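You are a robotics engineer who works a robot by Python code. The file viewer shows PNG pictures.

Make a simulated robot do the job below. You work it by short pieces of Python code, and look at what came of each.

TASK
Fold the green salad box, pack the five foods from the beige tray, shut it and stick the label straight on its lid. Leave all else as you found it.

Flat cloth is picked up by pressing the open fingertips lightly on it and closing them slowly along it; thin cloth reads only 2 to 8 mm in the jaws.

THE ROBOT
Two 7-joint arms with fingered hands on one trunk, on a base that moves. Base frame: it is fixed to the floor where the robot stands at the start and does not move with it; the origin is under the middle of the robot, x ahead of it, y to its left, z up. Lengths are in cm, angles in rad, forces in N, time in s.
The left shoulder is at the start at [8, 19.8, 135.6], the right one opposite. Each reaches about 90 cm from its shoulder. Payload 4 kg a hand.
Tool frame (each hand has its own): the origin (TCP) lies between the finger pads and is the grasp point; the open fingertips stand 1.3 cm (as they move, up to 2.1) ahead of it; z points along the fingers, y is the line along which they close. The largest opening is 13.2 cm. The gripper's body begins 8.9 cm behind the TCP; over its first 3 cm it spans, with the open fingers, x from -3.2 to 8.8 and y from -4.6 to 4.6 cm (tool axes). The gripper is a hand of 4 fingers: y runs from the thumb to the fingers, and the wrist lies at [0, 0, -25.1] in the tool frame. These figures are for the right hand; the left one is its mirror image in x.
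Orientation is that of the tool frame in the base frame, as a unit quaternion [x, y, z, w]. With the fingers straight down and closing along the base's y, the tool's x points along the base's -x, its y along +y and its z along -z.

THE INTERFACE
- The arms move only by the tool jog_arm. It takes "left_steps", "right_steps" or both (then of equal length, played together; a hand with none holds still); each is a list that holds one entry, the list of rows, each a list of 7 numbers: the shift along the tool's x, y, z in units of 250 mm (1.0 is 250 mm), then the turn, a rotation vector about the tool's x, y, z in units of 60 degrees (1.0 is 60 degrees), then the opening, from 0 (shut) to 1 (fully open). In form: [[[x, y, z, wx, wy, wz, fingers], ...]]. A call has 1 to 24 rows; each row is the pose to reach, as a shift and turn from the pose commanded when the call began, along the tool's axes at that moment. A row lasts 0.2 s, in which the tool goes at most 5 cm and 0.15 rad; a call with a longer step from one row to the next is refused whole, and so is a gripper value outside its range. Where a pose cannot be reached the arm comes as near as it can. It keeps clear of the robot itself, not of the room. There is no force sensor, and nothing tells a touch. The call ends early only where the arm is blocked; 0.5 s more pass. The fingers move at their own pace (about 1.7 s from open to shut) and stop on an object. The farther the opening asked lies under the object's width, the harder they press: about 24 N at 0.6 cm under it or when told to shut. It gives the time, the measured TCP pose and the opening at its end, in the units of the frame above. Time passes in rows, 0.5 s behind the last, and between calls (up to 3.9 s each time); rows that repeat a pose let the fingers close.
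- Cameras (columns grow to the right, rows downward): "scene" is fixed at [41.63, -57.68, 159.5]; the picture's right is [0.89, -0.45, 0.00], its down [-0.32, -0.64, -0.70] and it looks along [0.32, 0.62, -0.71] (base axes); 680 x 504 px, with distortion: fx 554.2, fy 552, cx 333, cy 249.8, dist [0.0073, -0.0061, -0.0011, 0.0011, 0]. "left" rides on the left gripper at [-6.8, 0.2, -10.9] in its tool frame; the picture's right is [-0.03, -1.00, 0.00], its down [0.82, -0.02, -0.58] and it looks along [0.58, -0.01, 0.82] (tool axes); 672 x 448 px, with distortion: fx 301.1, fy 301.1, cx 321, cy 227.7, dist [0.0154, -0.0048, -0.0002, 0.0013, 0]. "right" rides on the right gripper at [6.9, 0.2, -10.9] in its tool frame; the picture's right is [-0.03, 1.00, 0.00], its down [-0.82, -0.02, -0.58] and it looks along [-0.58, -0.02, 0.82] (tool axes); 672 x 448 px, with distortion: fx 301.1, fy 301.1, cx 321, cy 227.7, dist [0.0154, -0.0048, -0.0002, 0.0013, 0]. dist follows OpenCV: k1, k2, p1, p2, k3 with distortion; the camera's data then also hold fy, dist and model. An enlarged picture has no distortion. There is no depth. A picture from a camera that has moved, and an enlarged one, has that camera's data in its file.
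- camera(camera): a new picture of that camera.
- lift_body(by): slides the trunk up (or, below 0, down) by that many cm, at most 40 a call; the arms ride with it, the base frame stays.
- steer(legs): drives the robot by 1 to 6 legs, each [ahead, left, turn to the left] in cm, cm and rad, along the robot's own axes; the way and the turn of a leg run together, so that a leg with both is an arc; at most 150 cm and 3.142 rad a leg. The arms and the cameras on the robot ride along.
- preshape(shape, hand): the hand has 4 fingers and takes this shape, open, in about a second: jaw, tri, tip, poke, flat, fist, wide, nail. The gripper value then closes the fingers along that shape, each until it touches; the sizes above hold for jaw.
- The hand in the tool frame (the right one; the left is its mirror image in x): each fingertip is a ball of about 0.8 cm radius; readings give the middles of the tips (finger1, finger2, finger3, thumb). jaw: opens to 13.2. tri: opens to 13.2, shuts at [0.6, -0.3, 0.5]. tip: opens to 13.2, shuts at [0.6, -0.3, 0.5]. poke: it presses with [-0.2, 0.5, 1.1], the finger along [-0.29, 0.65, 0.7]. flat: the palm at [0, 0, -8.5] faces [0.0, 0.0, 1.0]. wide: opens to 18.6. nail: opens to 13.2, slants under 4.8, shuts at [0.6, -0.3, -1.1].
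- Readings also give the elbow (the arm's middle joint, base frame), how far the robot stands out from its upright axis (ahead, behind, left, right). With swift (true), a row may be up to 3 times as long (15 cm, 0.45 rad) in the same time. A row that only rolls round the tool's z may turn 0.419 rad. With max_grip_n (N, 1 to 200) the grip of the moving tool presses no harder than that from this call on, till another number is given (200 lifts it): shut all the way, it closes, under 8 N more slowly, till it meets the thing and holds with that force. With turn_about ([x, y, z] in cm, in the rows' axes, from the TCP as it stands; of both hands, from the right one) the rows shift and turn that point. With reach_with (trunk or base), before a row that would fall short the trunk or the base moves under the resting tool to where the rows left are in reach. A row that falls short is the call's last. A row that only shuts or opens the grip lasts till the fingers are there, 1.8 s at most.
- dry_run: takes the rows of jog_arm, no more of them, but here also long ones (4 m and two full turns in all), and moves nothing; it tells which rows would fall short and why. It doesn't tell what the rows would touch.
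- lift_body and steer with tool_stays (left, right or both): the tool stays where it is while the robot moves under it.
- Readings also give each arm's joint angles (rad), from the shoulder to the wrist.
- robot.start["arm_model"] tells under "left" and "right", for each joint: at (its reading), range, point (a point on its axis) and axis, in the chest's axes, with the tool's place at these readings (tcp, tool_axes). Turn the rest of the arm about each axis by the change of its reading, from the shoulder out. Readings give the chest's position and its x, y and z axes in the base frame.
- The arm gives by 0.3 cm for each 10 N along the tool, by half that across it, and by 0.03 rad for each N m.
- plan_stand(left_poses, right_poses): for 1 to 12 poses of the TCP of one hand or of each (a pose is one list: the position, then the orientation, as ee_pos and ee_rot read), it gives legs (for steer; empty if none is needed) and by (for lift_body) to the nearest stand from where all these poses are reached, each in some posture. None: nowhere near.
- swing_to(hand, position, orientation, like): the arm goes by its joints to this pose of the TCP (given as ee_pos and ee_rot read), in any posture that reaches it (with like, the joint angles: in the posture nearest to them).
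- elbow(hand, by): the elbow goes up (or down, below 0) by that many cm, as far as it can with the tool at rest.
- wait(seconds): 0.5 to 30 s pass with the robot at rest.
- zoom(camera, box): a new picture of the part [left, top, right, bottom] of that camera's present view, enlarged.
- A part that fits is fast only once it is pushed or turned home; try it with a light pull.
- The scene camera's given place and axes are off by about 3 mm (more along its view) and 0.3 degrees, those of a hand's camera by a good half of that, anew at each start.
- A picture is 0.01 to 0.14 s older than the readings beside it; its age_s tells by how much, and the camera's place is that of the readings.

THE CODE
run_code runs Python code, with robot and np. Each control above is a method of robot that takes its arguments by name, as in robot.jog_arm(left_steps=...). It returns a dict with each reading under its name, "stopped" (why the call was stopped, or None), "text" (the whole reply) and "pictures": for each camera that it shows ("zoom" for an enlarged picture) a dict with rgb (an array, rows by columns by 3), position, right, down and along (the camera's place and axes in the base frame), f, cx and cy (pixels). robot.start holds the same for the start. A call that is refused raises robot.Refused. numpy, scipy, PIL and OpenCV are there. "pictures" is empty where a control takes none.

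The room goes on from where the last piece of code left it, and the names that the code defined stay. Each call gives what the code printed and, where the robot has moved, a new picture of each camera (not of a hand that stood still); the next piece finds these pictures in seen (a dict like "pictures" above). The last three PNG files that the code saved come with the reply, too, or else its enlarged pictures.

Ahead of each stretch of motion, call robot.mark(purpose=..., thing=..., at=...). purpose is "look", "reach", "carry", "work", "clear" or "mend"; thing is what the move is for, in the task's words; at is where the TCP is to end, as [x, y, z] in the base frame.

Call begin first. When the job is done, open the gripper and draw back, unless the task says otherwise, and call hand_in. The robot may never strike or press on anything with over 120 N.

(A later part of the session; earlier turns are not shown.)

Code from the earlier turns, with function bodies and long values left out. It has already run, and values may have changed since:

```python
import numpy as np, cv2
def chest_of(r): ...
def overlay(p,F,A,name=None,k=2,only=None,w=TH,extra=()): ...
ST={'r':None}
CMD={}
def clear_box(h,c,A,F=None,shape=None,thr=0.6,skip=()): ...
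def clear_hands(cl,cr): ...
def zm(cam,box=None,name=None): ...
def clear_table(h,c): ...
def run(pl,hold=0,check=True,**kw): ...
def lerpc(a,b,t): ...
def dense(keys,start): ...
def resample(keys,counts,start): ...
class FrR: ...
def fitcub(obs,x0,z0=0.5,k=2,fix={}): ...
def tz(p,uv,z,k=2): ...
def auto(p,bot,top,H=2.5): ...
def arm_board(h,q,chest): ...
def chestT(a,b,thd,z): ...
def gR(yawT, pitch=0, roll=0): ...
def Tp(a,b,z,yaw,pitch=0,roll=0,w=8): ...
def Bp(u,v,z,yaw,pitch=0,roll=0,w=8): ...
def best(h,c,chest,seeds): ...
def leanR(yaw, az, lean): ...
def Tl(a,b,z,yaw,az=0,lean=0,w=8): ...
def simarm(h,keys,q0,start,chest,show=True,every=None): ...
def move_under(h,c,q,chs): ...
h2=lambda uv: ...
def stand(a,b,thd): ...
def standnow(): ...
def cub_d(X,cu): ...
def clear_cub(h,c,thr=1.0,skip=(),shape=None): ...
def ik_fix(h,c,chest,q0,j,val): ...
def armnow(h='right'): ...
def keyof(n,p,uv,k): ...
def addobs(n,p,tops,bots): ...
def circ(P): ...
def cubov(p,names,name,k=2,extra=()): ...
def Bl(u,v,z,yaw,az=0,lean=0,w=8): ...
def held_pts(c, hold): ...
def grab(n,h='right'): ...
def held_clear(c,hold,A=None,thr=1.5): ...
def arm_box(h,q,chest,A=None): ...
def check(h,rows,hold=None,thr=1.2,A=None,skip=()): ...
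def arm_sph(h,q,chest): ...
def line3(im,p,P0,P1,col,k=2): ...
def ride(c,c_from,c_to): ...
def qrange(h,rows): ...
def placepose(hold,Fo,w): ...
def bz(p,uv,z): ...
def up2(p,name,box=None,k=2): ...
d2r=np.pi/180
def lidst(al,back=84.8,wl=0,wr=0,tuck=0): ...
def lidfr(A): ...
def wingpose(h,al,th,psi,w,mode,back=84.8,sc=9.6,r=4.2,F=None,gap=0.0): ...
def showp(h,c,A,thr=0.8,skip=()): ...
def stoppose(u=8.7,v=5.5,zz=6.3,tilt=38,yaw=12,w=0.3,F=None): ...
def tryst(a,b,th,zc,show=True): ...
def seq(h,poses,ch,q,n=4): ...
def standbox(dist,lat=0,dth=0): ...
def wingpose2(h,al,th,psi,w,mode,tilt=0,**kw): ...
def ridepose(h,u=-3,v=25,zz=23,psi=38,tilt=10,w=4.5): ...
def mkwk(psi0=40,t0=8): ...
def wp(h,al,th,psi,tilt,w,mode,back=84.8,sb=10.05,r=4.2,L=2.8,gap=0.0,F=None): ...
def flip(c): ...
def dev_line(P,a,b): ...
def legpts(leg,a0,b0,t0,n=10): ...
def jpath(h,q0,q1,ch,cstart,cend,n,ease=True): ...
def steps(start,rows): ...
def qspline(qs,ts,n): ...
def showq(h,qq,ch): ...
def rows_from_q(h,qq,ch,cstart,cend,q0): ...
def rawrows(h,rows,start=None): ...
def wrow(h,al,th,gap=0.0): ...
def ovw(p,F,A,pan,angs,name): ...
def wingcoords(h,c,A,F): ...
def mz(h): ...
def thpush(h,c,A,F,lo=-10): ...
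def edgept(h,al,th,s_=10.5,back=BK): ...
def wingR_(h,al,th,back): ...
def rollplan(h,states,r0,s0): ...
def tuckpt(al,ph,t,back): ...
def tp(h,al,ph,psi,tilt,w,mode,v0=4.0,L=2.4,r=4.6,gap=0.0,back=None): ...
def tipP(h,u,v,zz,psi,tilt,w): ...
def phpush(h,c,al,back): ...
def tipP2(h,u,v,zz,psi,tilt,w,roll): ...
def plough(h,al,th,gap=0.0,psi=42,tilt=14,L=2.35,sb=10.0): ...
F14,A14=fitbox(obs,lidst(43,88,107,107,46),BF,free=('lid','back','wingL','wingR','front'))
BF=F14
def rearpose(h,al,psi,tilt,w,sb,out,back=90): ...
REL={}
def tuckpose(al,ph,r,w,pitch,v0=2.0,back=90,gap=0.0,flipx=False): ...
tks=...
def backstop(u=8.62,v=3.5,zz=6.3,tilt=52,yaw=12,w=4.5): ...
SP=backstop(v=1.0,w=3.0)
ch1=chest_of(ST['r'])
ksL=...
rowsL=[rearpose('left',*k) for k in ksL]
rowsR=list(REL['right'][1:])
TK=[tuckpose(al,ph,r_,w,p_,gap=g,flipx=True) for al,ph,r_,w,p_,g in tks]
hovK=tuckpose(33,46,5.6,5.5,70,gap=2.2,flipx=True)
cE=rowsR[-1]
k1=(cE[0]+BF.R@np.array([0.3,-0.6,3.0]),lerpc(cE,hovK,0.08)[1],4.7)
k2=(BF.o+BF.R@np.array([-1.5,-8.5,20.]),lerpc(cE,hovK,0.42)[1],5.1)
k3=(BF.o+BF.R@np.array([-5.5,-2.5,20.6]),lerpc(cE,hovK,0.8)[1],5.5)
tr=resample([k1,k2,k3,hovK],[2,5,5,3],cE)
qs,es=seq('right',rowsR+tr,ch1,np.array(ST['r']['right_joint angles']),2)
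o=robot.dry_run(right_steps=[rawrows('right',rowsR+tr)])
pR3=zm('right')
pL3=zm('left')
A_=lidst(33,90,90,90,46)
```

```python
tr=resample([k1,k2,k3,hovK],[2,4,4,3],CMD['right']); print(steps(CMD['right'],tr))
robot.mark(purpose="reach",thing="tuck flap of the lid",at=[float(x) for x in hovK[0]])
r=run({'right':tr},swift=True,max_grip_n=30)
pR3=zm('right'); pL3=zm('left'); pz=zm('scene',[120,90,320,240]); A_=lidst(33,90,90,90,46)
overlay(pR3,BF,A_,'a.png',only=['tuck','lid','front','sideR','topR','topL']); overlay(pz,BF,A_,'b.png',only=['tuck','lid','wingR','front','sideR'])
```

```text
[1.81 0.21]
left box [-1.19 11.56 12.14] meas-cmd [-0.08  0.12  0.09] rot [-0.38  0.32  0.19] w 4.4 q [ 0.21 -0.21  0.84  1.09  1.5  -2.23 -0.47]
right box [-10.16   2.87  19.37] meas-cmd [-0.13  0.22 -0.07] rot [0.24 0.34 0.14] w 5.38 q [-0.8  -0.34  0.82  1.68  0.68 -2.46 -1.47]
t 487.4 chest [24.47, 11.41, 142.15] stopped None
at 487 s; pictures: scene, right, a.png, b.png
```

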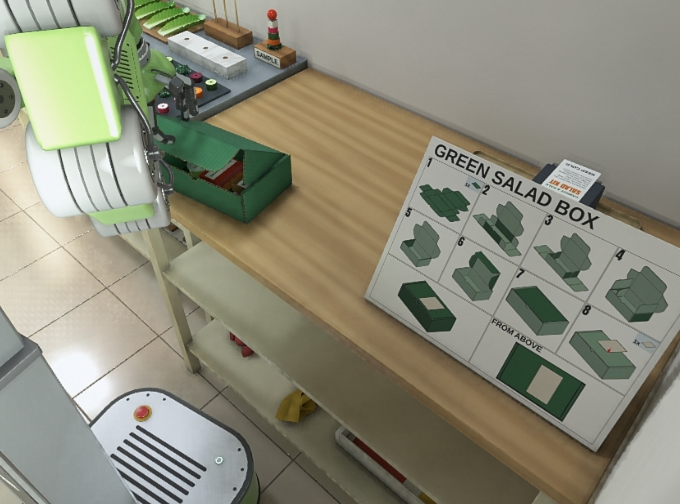

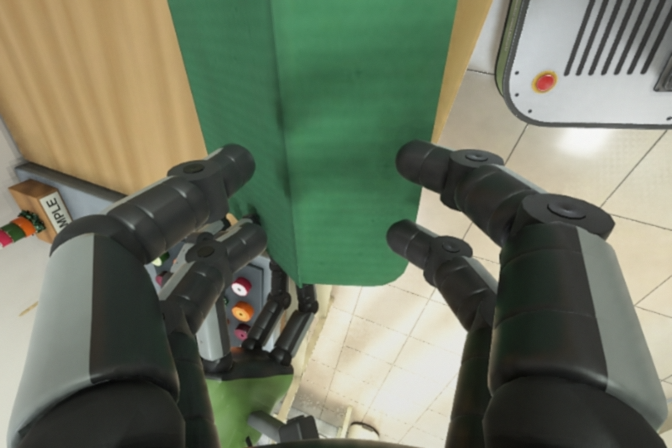

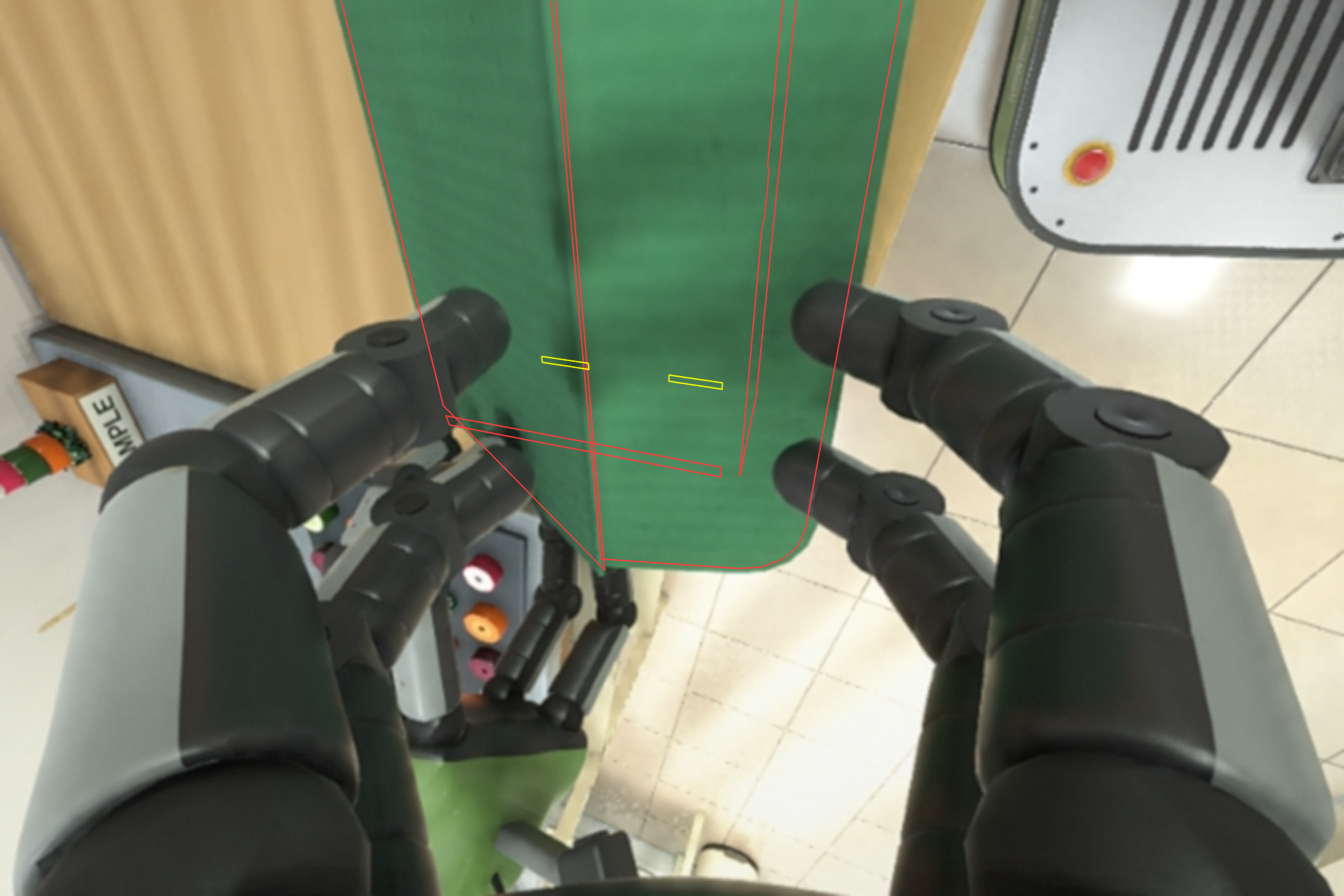

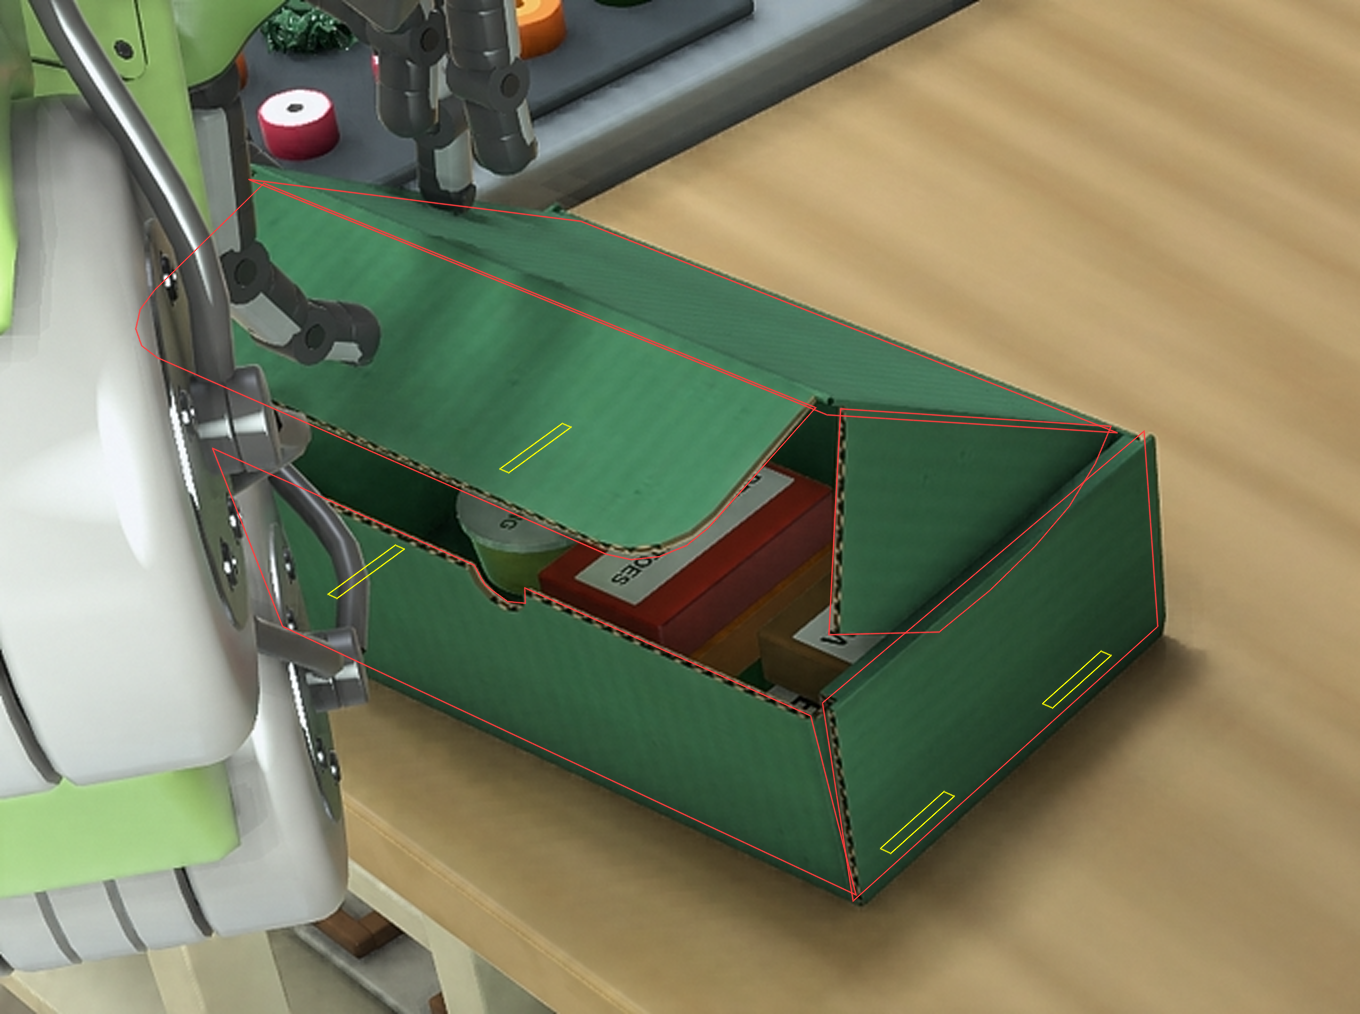

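```python
SP=backstop(u=8.8,v=1.0,w=3.0)
cL=CMD['left']
v1=(cL[0]+BF.R@np.array([1.6,0.2,1.8]),lerpc(cL,SP,0.15)[1],4.3)
v2=(BF.o+BF.R@np.array([8.0,8.5,12.5]),lerpc(cL,SP,0.55)[1],3.6)
v3=(SP[0]+BF.R@np.array([1.6,1.6,2.5]),lerpc(cL,SP,0.9)[1],3.0)
v4=(SP[0]+BF.R@np.array([0.8,0.2,0.3]),SP[1],3.0)
trL=resample([v1,v2,v3,v4,SP],[2,3,3,2,2],cL)
A_=lidst(33,90,90,90,70)
print(steps(cL,trL)); 
for c in trL: print(np.round(BF.inv(c[0]),1),clear_box('left',c,A_,BF,thr=0.8),clear_hands(c,TK[3])[0])
qs,es=seq('left',trL,ch1,np.array(ST['r']['left_joint angles']),2); print(np.round(qs[-1],2),es.max())
TK70=tuckpose(33,72,5.2,5.5,69,flipx=True)
rowsR=[lerpc(CMD['right'],TK[1],0.55),TK[1],TK[2],lerpc(TK[2],TK70,0.7),TK70]
rowsL=[cL]*4+trL; rowsR+= [TK70]*(len(rowsL)-len(rowsR))
```

```text
[2.53 0.06]
[ 1.2 11.5 12.8] {'wingL': (0.75, 'tip-')} 4.5
[ 2.  11.6 13.7] {} 4.9
[ 4.  10.5 13.3] {'lid': (-0.03, 'tip-'), 'wingL': (-0.04, 'tip-')} 5.7
[ 6.   9.5 12.9] {'lid': (-0.19, 'tip-'), 'wingL': (-0.19, 'tip-')} 7.0
[ 8.   8.5 12.5] {'lid': (0.69, 'tip-')} 7.6
[ 9.4  7.2 10.9] {'back': (0.7, 'tip-'), 'lid': (0.18, 'tip-'), 'wingL': (0.71, 'mid-')} 7.6
[10.8  5.9  9.2] {'back': (0.19, 'tip-'), 'lid': (0.19, 'tip-'), 'wingL': (0.76, 'mid-')} 7.9
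[12.3  4.6  7.6] {} 8.6
[11.9  3.9  6.5] {} 8.1
[11.5  3.2  5.4] {} 7.6
[11.1  3.1  5.2] {'back': (0.6, 'tip-'), 'lid': (0.66, 'dist+')} 7.2
[10.7  3.   5.1] {'back': (0.2, 'tip-'), 'lid': (0.27, 'dist+')} 6.9
[-0.02  0.76  0.06  0.46  1.21 -1.8  -1.2 ] 0.0078072727305538245
at 487 s; pictures: none, as the robot has not moved
```

```python
v1=(cL[0]+BF.R@np.array([1.8,0.8,2.0]),lerpc(cL,SP,0.12)[1],4.3)
v2=(BF.o+BF.R@np.array([8.8,10.3,14.2]),lerpc(cL,SP,0.5)[1],3.6)
v3=(SP[0]+BF.R@np.array([2.2,2.2,4.0]),lerpc(cL,SP,0.9)[1],3.0)
trL=resample([v1,v2,v3,v4,SP],[2,3,3,2,2],cL)
cl_=[clear_box('left',c,A_,BF,thr=0.8) for c in dense([cL]+trL,2)] if False else [clear_box('left',c,A_,BF,thr=0.8) for c in trL]
print(cl_,steps(cL,trL))
rowsR=[lerpc(CMD['right'],TK[1],0.55),TK[1],TK[2],lerpc(TK[2],TK70,0.7),TK70]
rowsL=[cL]*5+trL; rowsR+= [TK70]*(len(rowsL)-len(rowsR))
ok=all(min([v[0] for v in d_.values()]+[9])>0.15 for d_ in cl_)
if ok:
    robot.mark(purpose="work",thing="tuck flap of the lid",at=[float(x) for x in TK70[0]])
    r=run({'left':rowsL,'right':rowsR})
    pR3=zm('right'); pL3=zm('left'); pz=zm('scene',[120,90,320,240]); A_=lidst(33,90,90,90,72)
    overlay(pL3,BF,A_,'a.png',only=['tuck','lid','back','sideL','topL']); overlay(pz,BF,A_,'b.png',only=['tuck','lid','wingR','front','sideR'])
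```

```text
[{}, {}, {}, {}, {}, {}, {}, {}, {}, {}, {'back': (0.6, 'tip-'), 'lid': (0.66, 'dist+')}, {'back': (0.2, 'tip-'), 'lid': (0.27, 'dist+')}] [2.76 0.06]
left box [8.47 2.37 5.14] meas-cmd [-0.06 -0.03 -0.16] rot [0.13 0.39 0.25] w 3.01 q [-0.03  0.71  0.13  0.44  1.21 -1.81 -1.18]
right box [-8.68  2.71 15.11] meas-cmd [-0.15  0.16 -0.04] rot [-0.02  0.15  0.14] w 5.38 q [-0.78 -0.28  0.65  1.69  0.53 -2.24 -1.61]
t 491.3 chest [24.55, 11.41, 142.29] stopped None
at 491 s; pictures: scene, right, left, a.png, b.png
```

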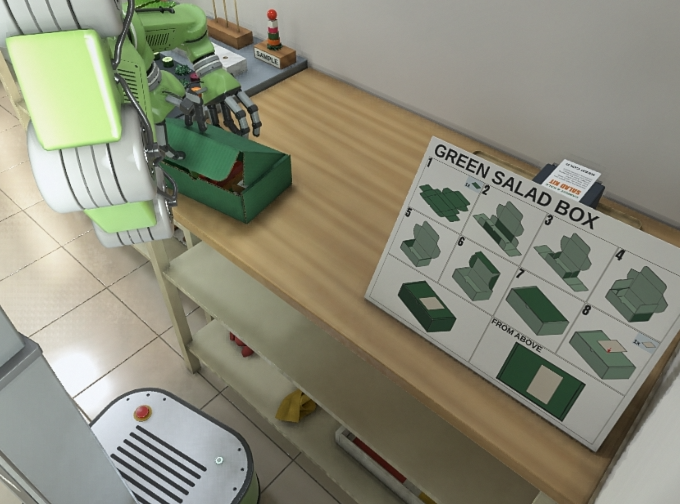

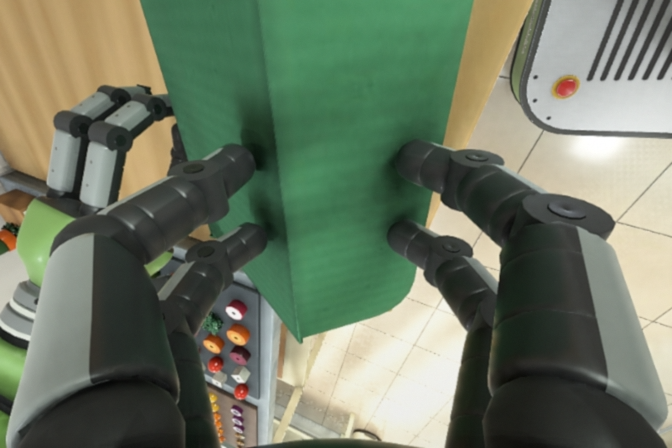

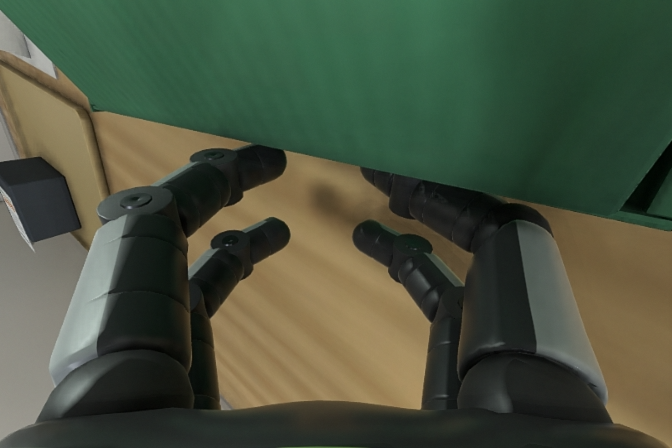

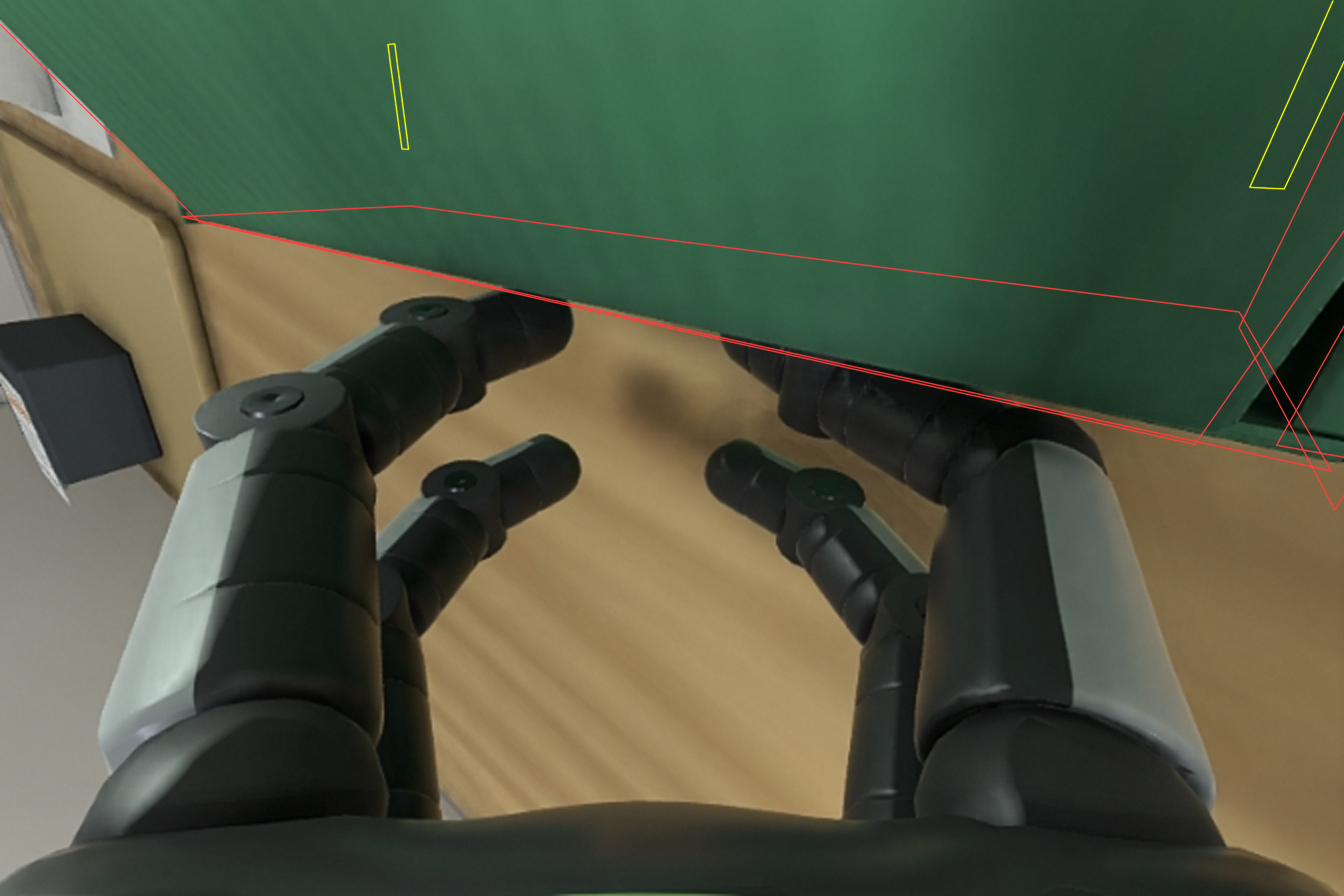

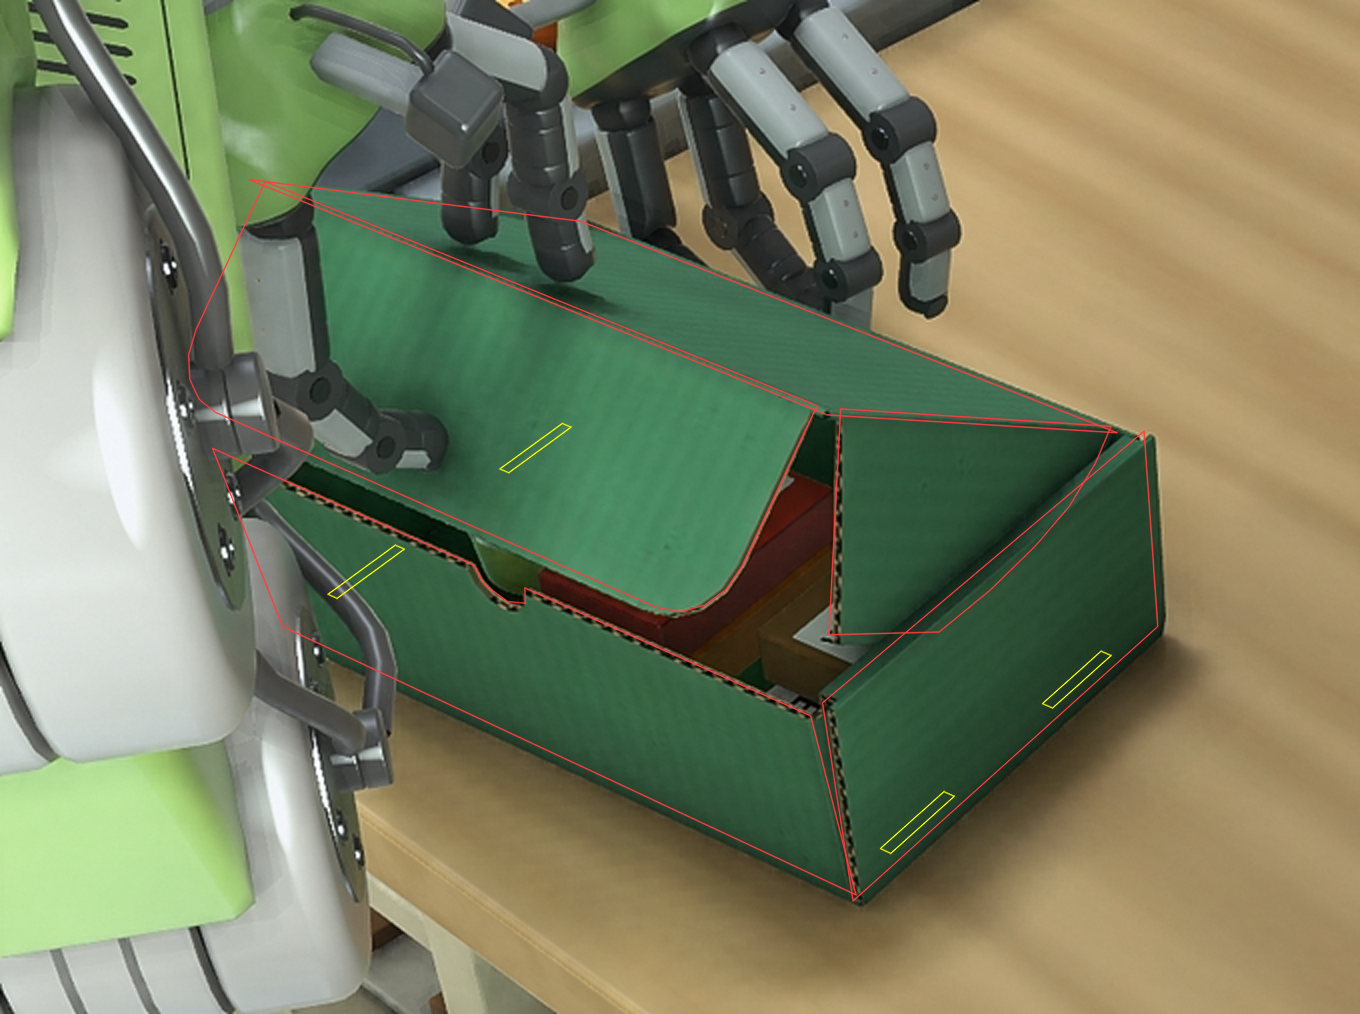

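```python
rowsR=[tuckpose(al,ph,r_,5.5,p_,flipx=True) for al,ph,r_,p_ in [(32.5,80,5.0,69),(32,89,4.75,69),(31,98,4.55,70),(30,105,4.35,70),(29,109,4.3,70)]]
robot.mark(purpose="work",thing="tuck flap of the lid",at=[float(x) for x in rowsR[-1][0]])
r=run({'right':rowsR})
pR3=zm('right'); pz=zm('scene',[150,110,300,230]); A_=lidst(29,90,90,90,109)
overlay(pR3,BF,A_,'a.png',only=['tuck','lid','front']); overlay(pz,BF,A_,'b.png',only=['tuck','lid','wingR','front','sideR'])
```

```text
left box [8.54 2.26 5.28] meas-cmd [ 0.   -0.15 -0.02] rot [0.01 0.4  0.15] w 3.02 q [-0.03  0.72  0.13  0.44  1.21 -1.8  -1.19]
right box [-6.35  2.52 12.69] meas-cmd [-0.26  0.13  0.03] rot [0.04 0.24 0.1 ] w 5.64 q [-0.72 -0.21  0.58  1.61  0.5  -2.13 -1.71]
t 492.7 chest [24.54, 11.42, 142.29] stopped None
at 493 s; pictures: scene, right, a.png, b.png
```

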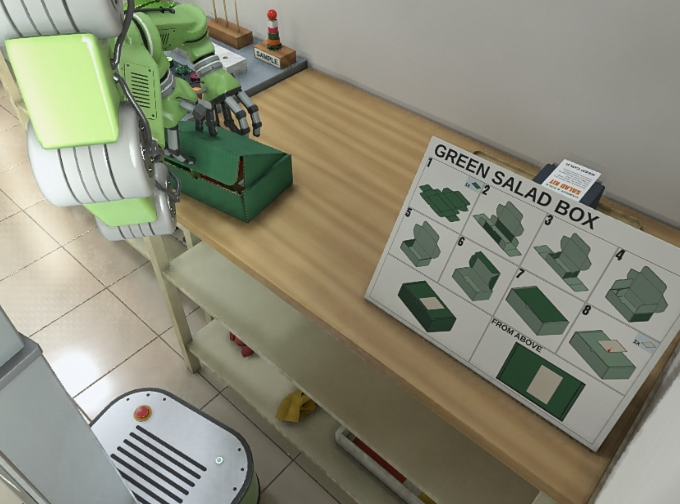

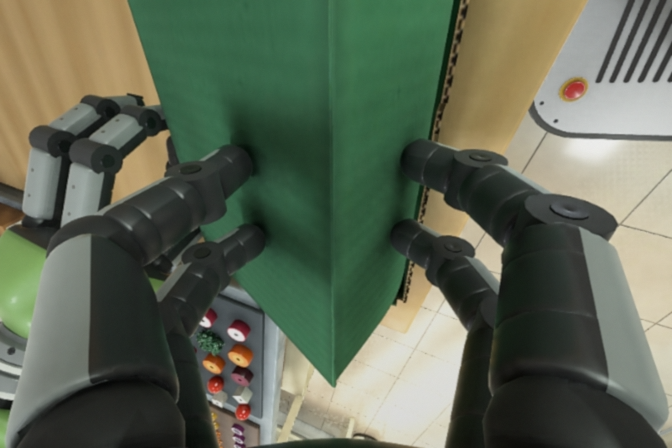

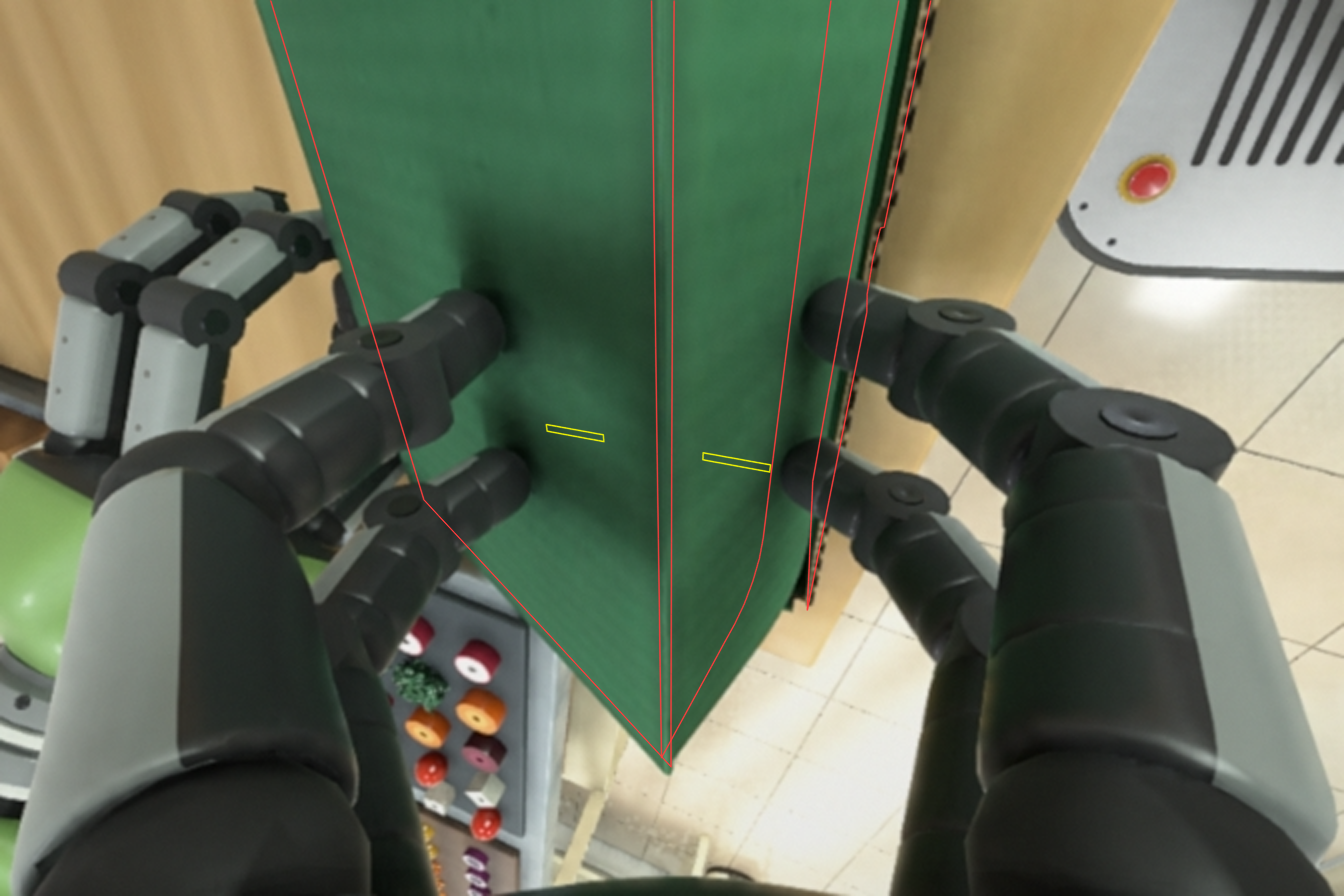

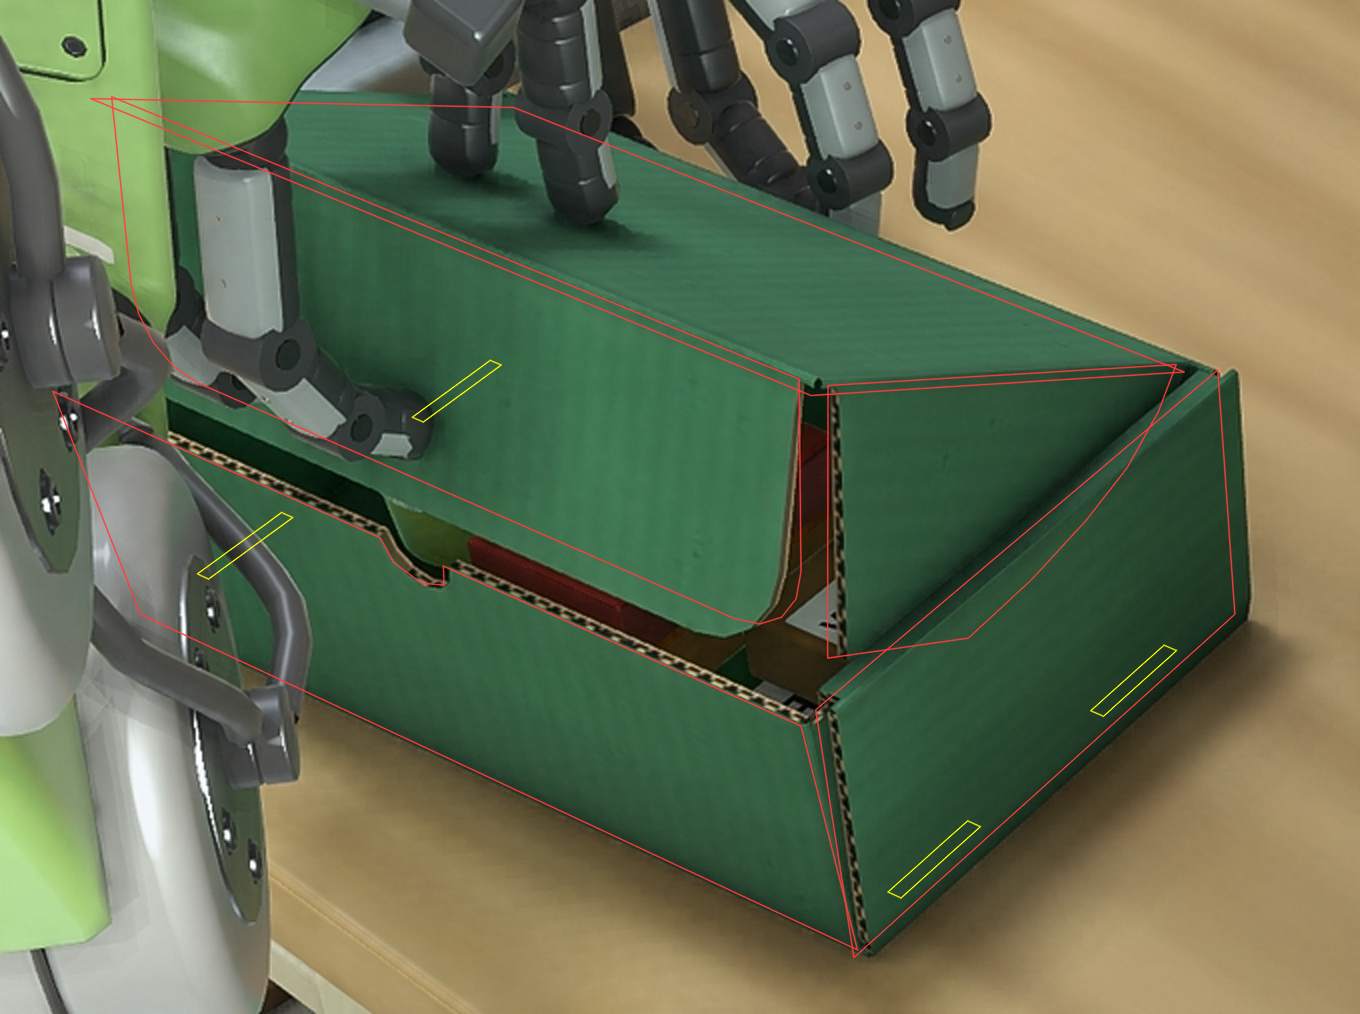

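```python
rowsR=[tuckpose(al,ph,r_,5.5,p_,flipx=True) for al,ph,r_,p_ in [(27.5,112,4.25,69.5),(25,112,4.2,67),(22.5,111,4.15,64.5),(21,109,4.05,62.5)]]
for c,al in zip(rowsR,(27.5,25,22.5,21)): print(clear_box('right',c,lidst(al,90,90,90,100),BF,thr=1.5))
robot.mark(purpose="work",thing="lid of the green salad box",at=[float(x) for x in rowsR[-1][0]])
r=run({'right':rowsR})
pR3=zm('right'); pz=zm('scene',[150,110,300,230]); A_=lidst(21,90,90,90,100)
overlay(pz,BF,A_,'b.png',only=['tuck','lid','wingR','front','sideR'])
```

```text
{'lid': (0.03, 'tip-'), 'tuck': (-0.9, 'tip+')}
{'lid': (0.08, 'tip-'), 'tuck': (-0.89, 'tip+')}
{'front': (1.03, 'tip+'), 'lid': (0.11, 'tip-'), 'tuck': (-0.81, 'tip+')}
{'front': (0.72, 'tip+'), 'lid': (0.23, 'tip-'), 'tuck': (-0.65, 'tip+')}
left box [8.54 2.28 5.28] meas-cmd [ 0.01 -0.12 -0.02] rot [0.15 0.46 0.11] w 2.9 q [-0.03  0.72  0.13  0.44  1.21 -1.81 -1.19]
right box [-6.78  2.41 11.21] meas-cmd [-0.15 -0.02 -0.02] rot [0.06 0.19 0.02] w 5.57 q [-0.79 -0.27  0.51  1.68  0.27 -1.93 -1.74]
t 494.1 chest [24.57, 11.45, 142.29] stopped None
at 494 s; pictures: scene, right, b.png
```

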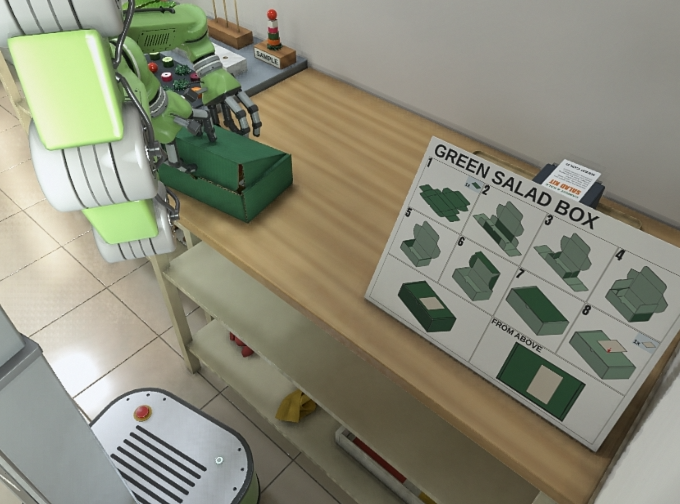

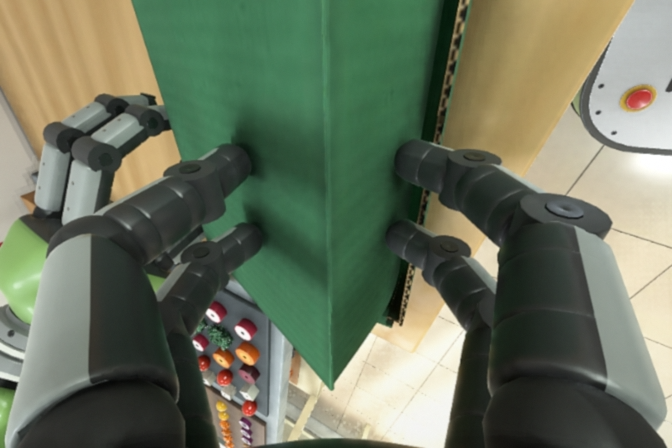

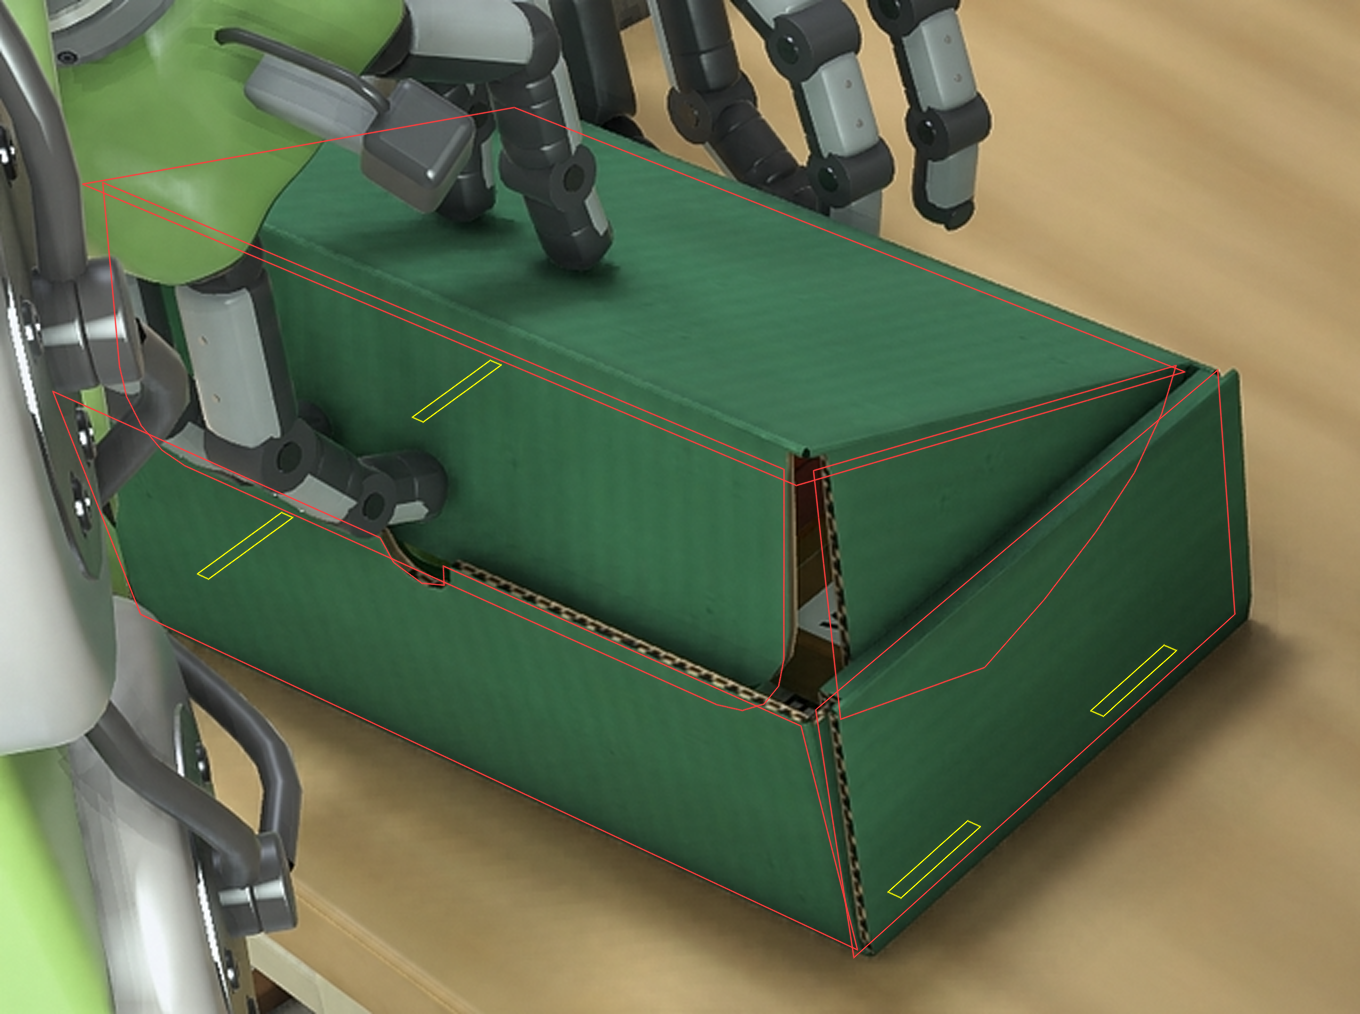

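```python
c=CMD['right']; H,s,d=lidfr(lidst(21,90))
rb=BF.inv(c[0]+c[1]@np.array([0,-(5.5/2+0.8),0.5])); print('rear ball',np.round(rb,2),'s',round((rb-H)@s,2),'off',round((rb-H)@d,2))
def lidpress(al,s_,pitch,w,v0=2.0,off=0.95):
    H,s,d=lidfr(lidst(al,90)); ball=H+s*s_-d*off+np.array([0,v0,0])
    z=np.array([np.cos(pitch*d2r),0,-np.sin(pitch*d2r)]); x=np.array([0,1.,0]); y=np.cross(z,x)
    return flip((BF.o+BF.R@(ball-y*(w/2+0.8)-z*0.5),BF.R@np.column_stack([x,y,z]),w))
s0=float((rb-H)@s)
ks=[(21.3,s0,68,6.2),(20.5,s0+0.1,74,7.2),(19,s0+0.2,79,7.6),(16,s0+0.3,80,7.6),(12,s0+0.3,80,7.6),(8,s0+0.3,80,7.6),(4.5,s0+0.3,80,7.6),(1.5,s0+0.3,80,7.6),(0,s0+0.3,80,7.6)]
rowsR=[lidpress(*k) for k in ks]
print(steps(c,rowsR),[clear_box('right',x,lidst(k[0],90,90,90,93),BF,thr=1.2,skip=('lid',)) for x,k in zip(rowsR,ks)],min(clear_hands(CMD['left'],x)[0] for x in rowsR))
qs,es=seq('right',rowsR,chest_of(ST['r']),np.array(ST['r']['right_joint angles']),1); print(np.round(qs[-1],2),np.round(qs[:,5].min(),2),es.max())
robot.mark(purpose="work",thing="lid of the green salad box",at=[float(x) for x in rowsR[-1][0]])
r=run({'right':rowsR})
pR3=zm('right'); pz=zm('scene',[150,110,300,230]); A_=lidst(0,90,90,90,90)
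overlay(pz,BF,A_,'b.png',only=['lid','front','sideR'])
```

```text
rear ball [-1.1   2.   12.22] s 9.83 off -1.18
[0.74 0.1 ] [{'front': (0.62, 'tip+'), 'tuck': (-0.17, 'tip+')}, {}, {}, {}, {}, {}, {}, {}, {}] 5.3
[-0.7  -0.19  0.56  1.51  0.64 -2.17 -1.67] -2.28 0.008297964717874291
left box [8.5  2.26 5.25] meas-cmd [-0.03 -0.15 -0.05] rot [0.13 0.39 0.25] w 2.94 q [-0.03  0.72  0.13  0.44  1.21 -1.81 -1.19]
right box [-9.31  2.67  8.34] meas-cmd [-0.07  0.07 -0.1 ] rot [0.25 0.08 0.09] w 7.55 q [-0.7  -0.21  0.57  1.51  0.64 -2.17 -1.67]
t 496.4 chest [24.56, 11.42, 142.29] stopped None
at 496 s; pictures: scene, right, b.png
```

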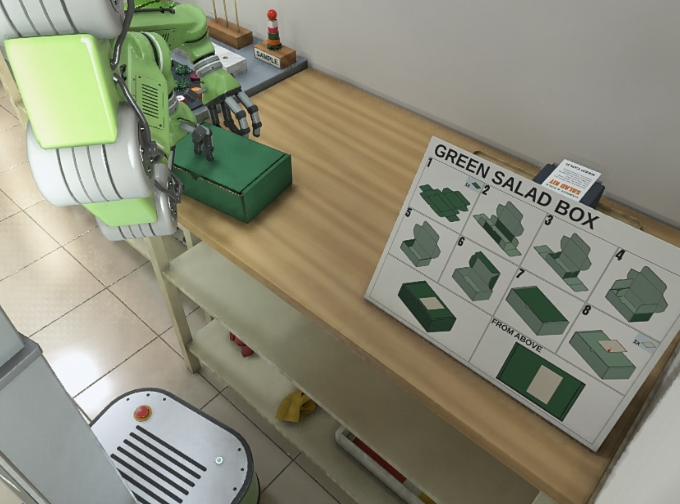

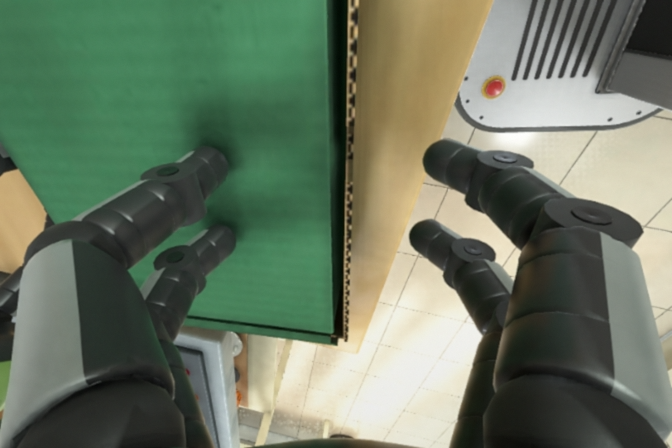

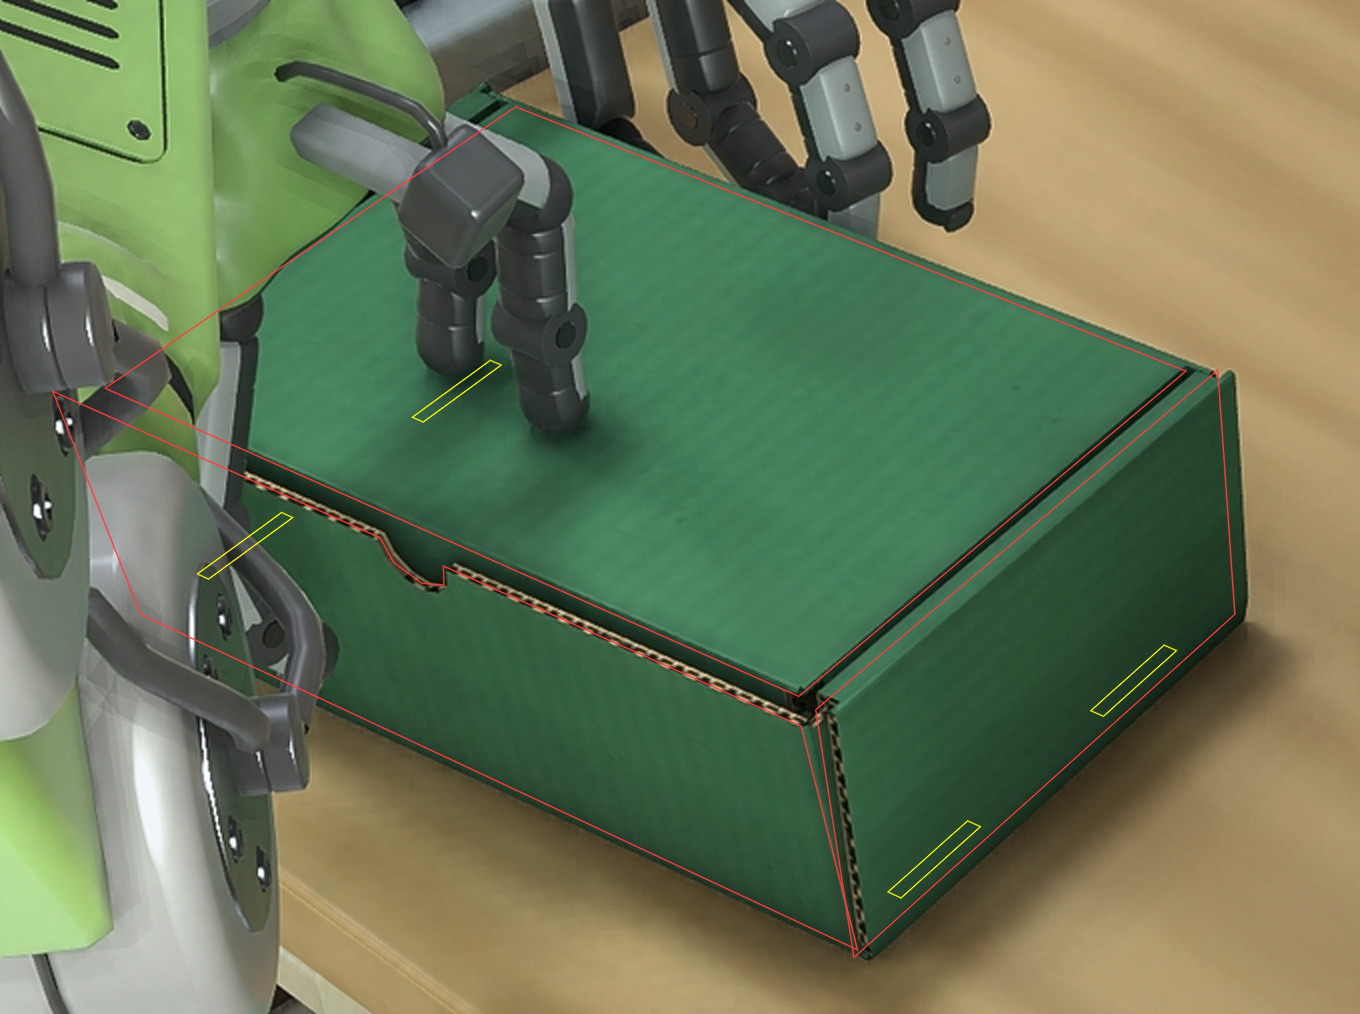

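```python
pr_=lidpress(-3.0,s0+0.3,80,7.6)
robot.mark(purpose="work",thing="lid of the green salad box",at=[float(x) for x in pr_[0]])
r=run({'right':[lidpress(-1.7,s0+0.3,80,7.6),pr_]})
print(np.round(ST['r']['right_fingertips'],2).tolist())
pzA=zm('scene',[200,150,300,230],'a.png')
r=robot.wait(seconds=3); ST['r']=r
up_=(pr_[0]+np.array([0,0,2.4]),pr_[1],7.6)
robot.mark(purpose="clear",thing="lid of the green salad box",at=[float(x) for x in up_[0]])
r=run({'right':[lerpc(pr_,up_,t) for t in (0.2,0.5,0.8,1.0)]})
pzB=zm('scene',[200,150,300,230],'b.png')
```

```text
left box [8.51 2.24 5.23] meas-cmd [-0.02 -0.16 -0.07] rot [0.13 0.39 0.25] w 2.94 q [-0.03  0.72  0.13  0.44  1.21 -1.81 -1.19]
right box [-9.36  2.69  7.97] meas-cmd [-0.08  0.08  0.06] rot [ 0.26 -0.18 -0.06] w 7.66 q [-0.7  -0.21  0.56  1.51  0.62 -2.15 -1.68]
t 497.2 chest [24.6, 11.42, 142.29] stopped None
[[1.82, 4.6, 0.51], [-1.8, 4.65, 0.49], [-1.8, -5.0, 0.5], [1.82, -4.64, 0.4]]
left box [8.52 2.24 5.23] meas-cmd [-0.02 -0.16 -0.07] rot [0.13 0.39 0.25] w 2.94 q [-0.03  0.72  0.13  0.44  1.21 -1.81 -1.19]
right box [-9.31  2.7  10.14] meas-cmd [-0.04  0.1  -0.17] rot [ 0.11  0.13 -0.08] w 7.52 q [-0.7  -0.22  0.63  1.51  0.69 -2.25 -1.62]
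t 501.5 chest [24.68, 11.36, 142.25] stopped None
at 501 s; pictures: scene, right, a.png, b.png
```

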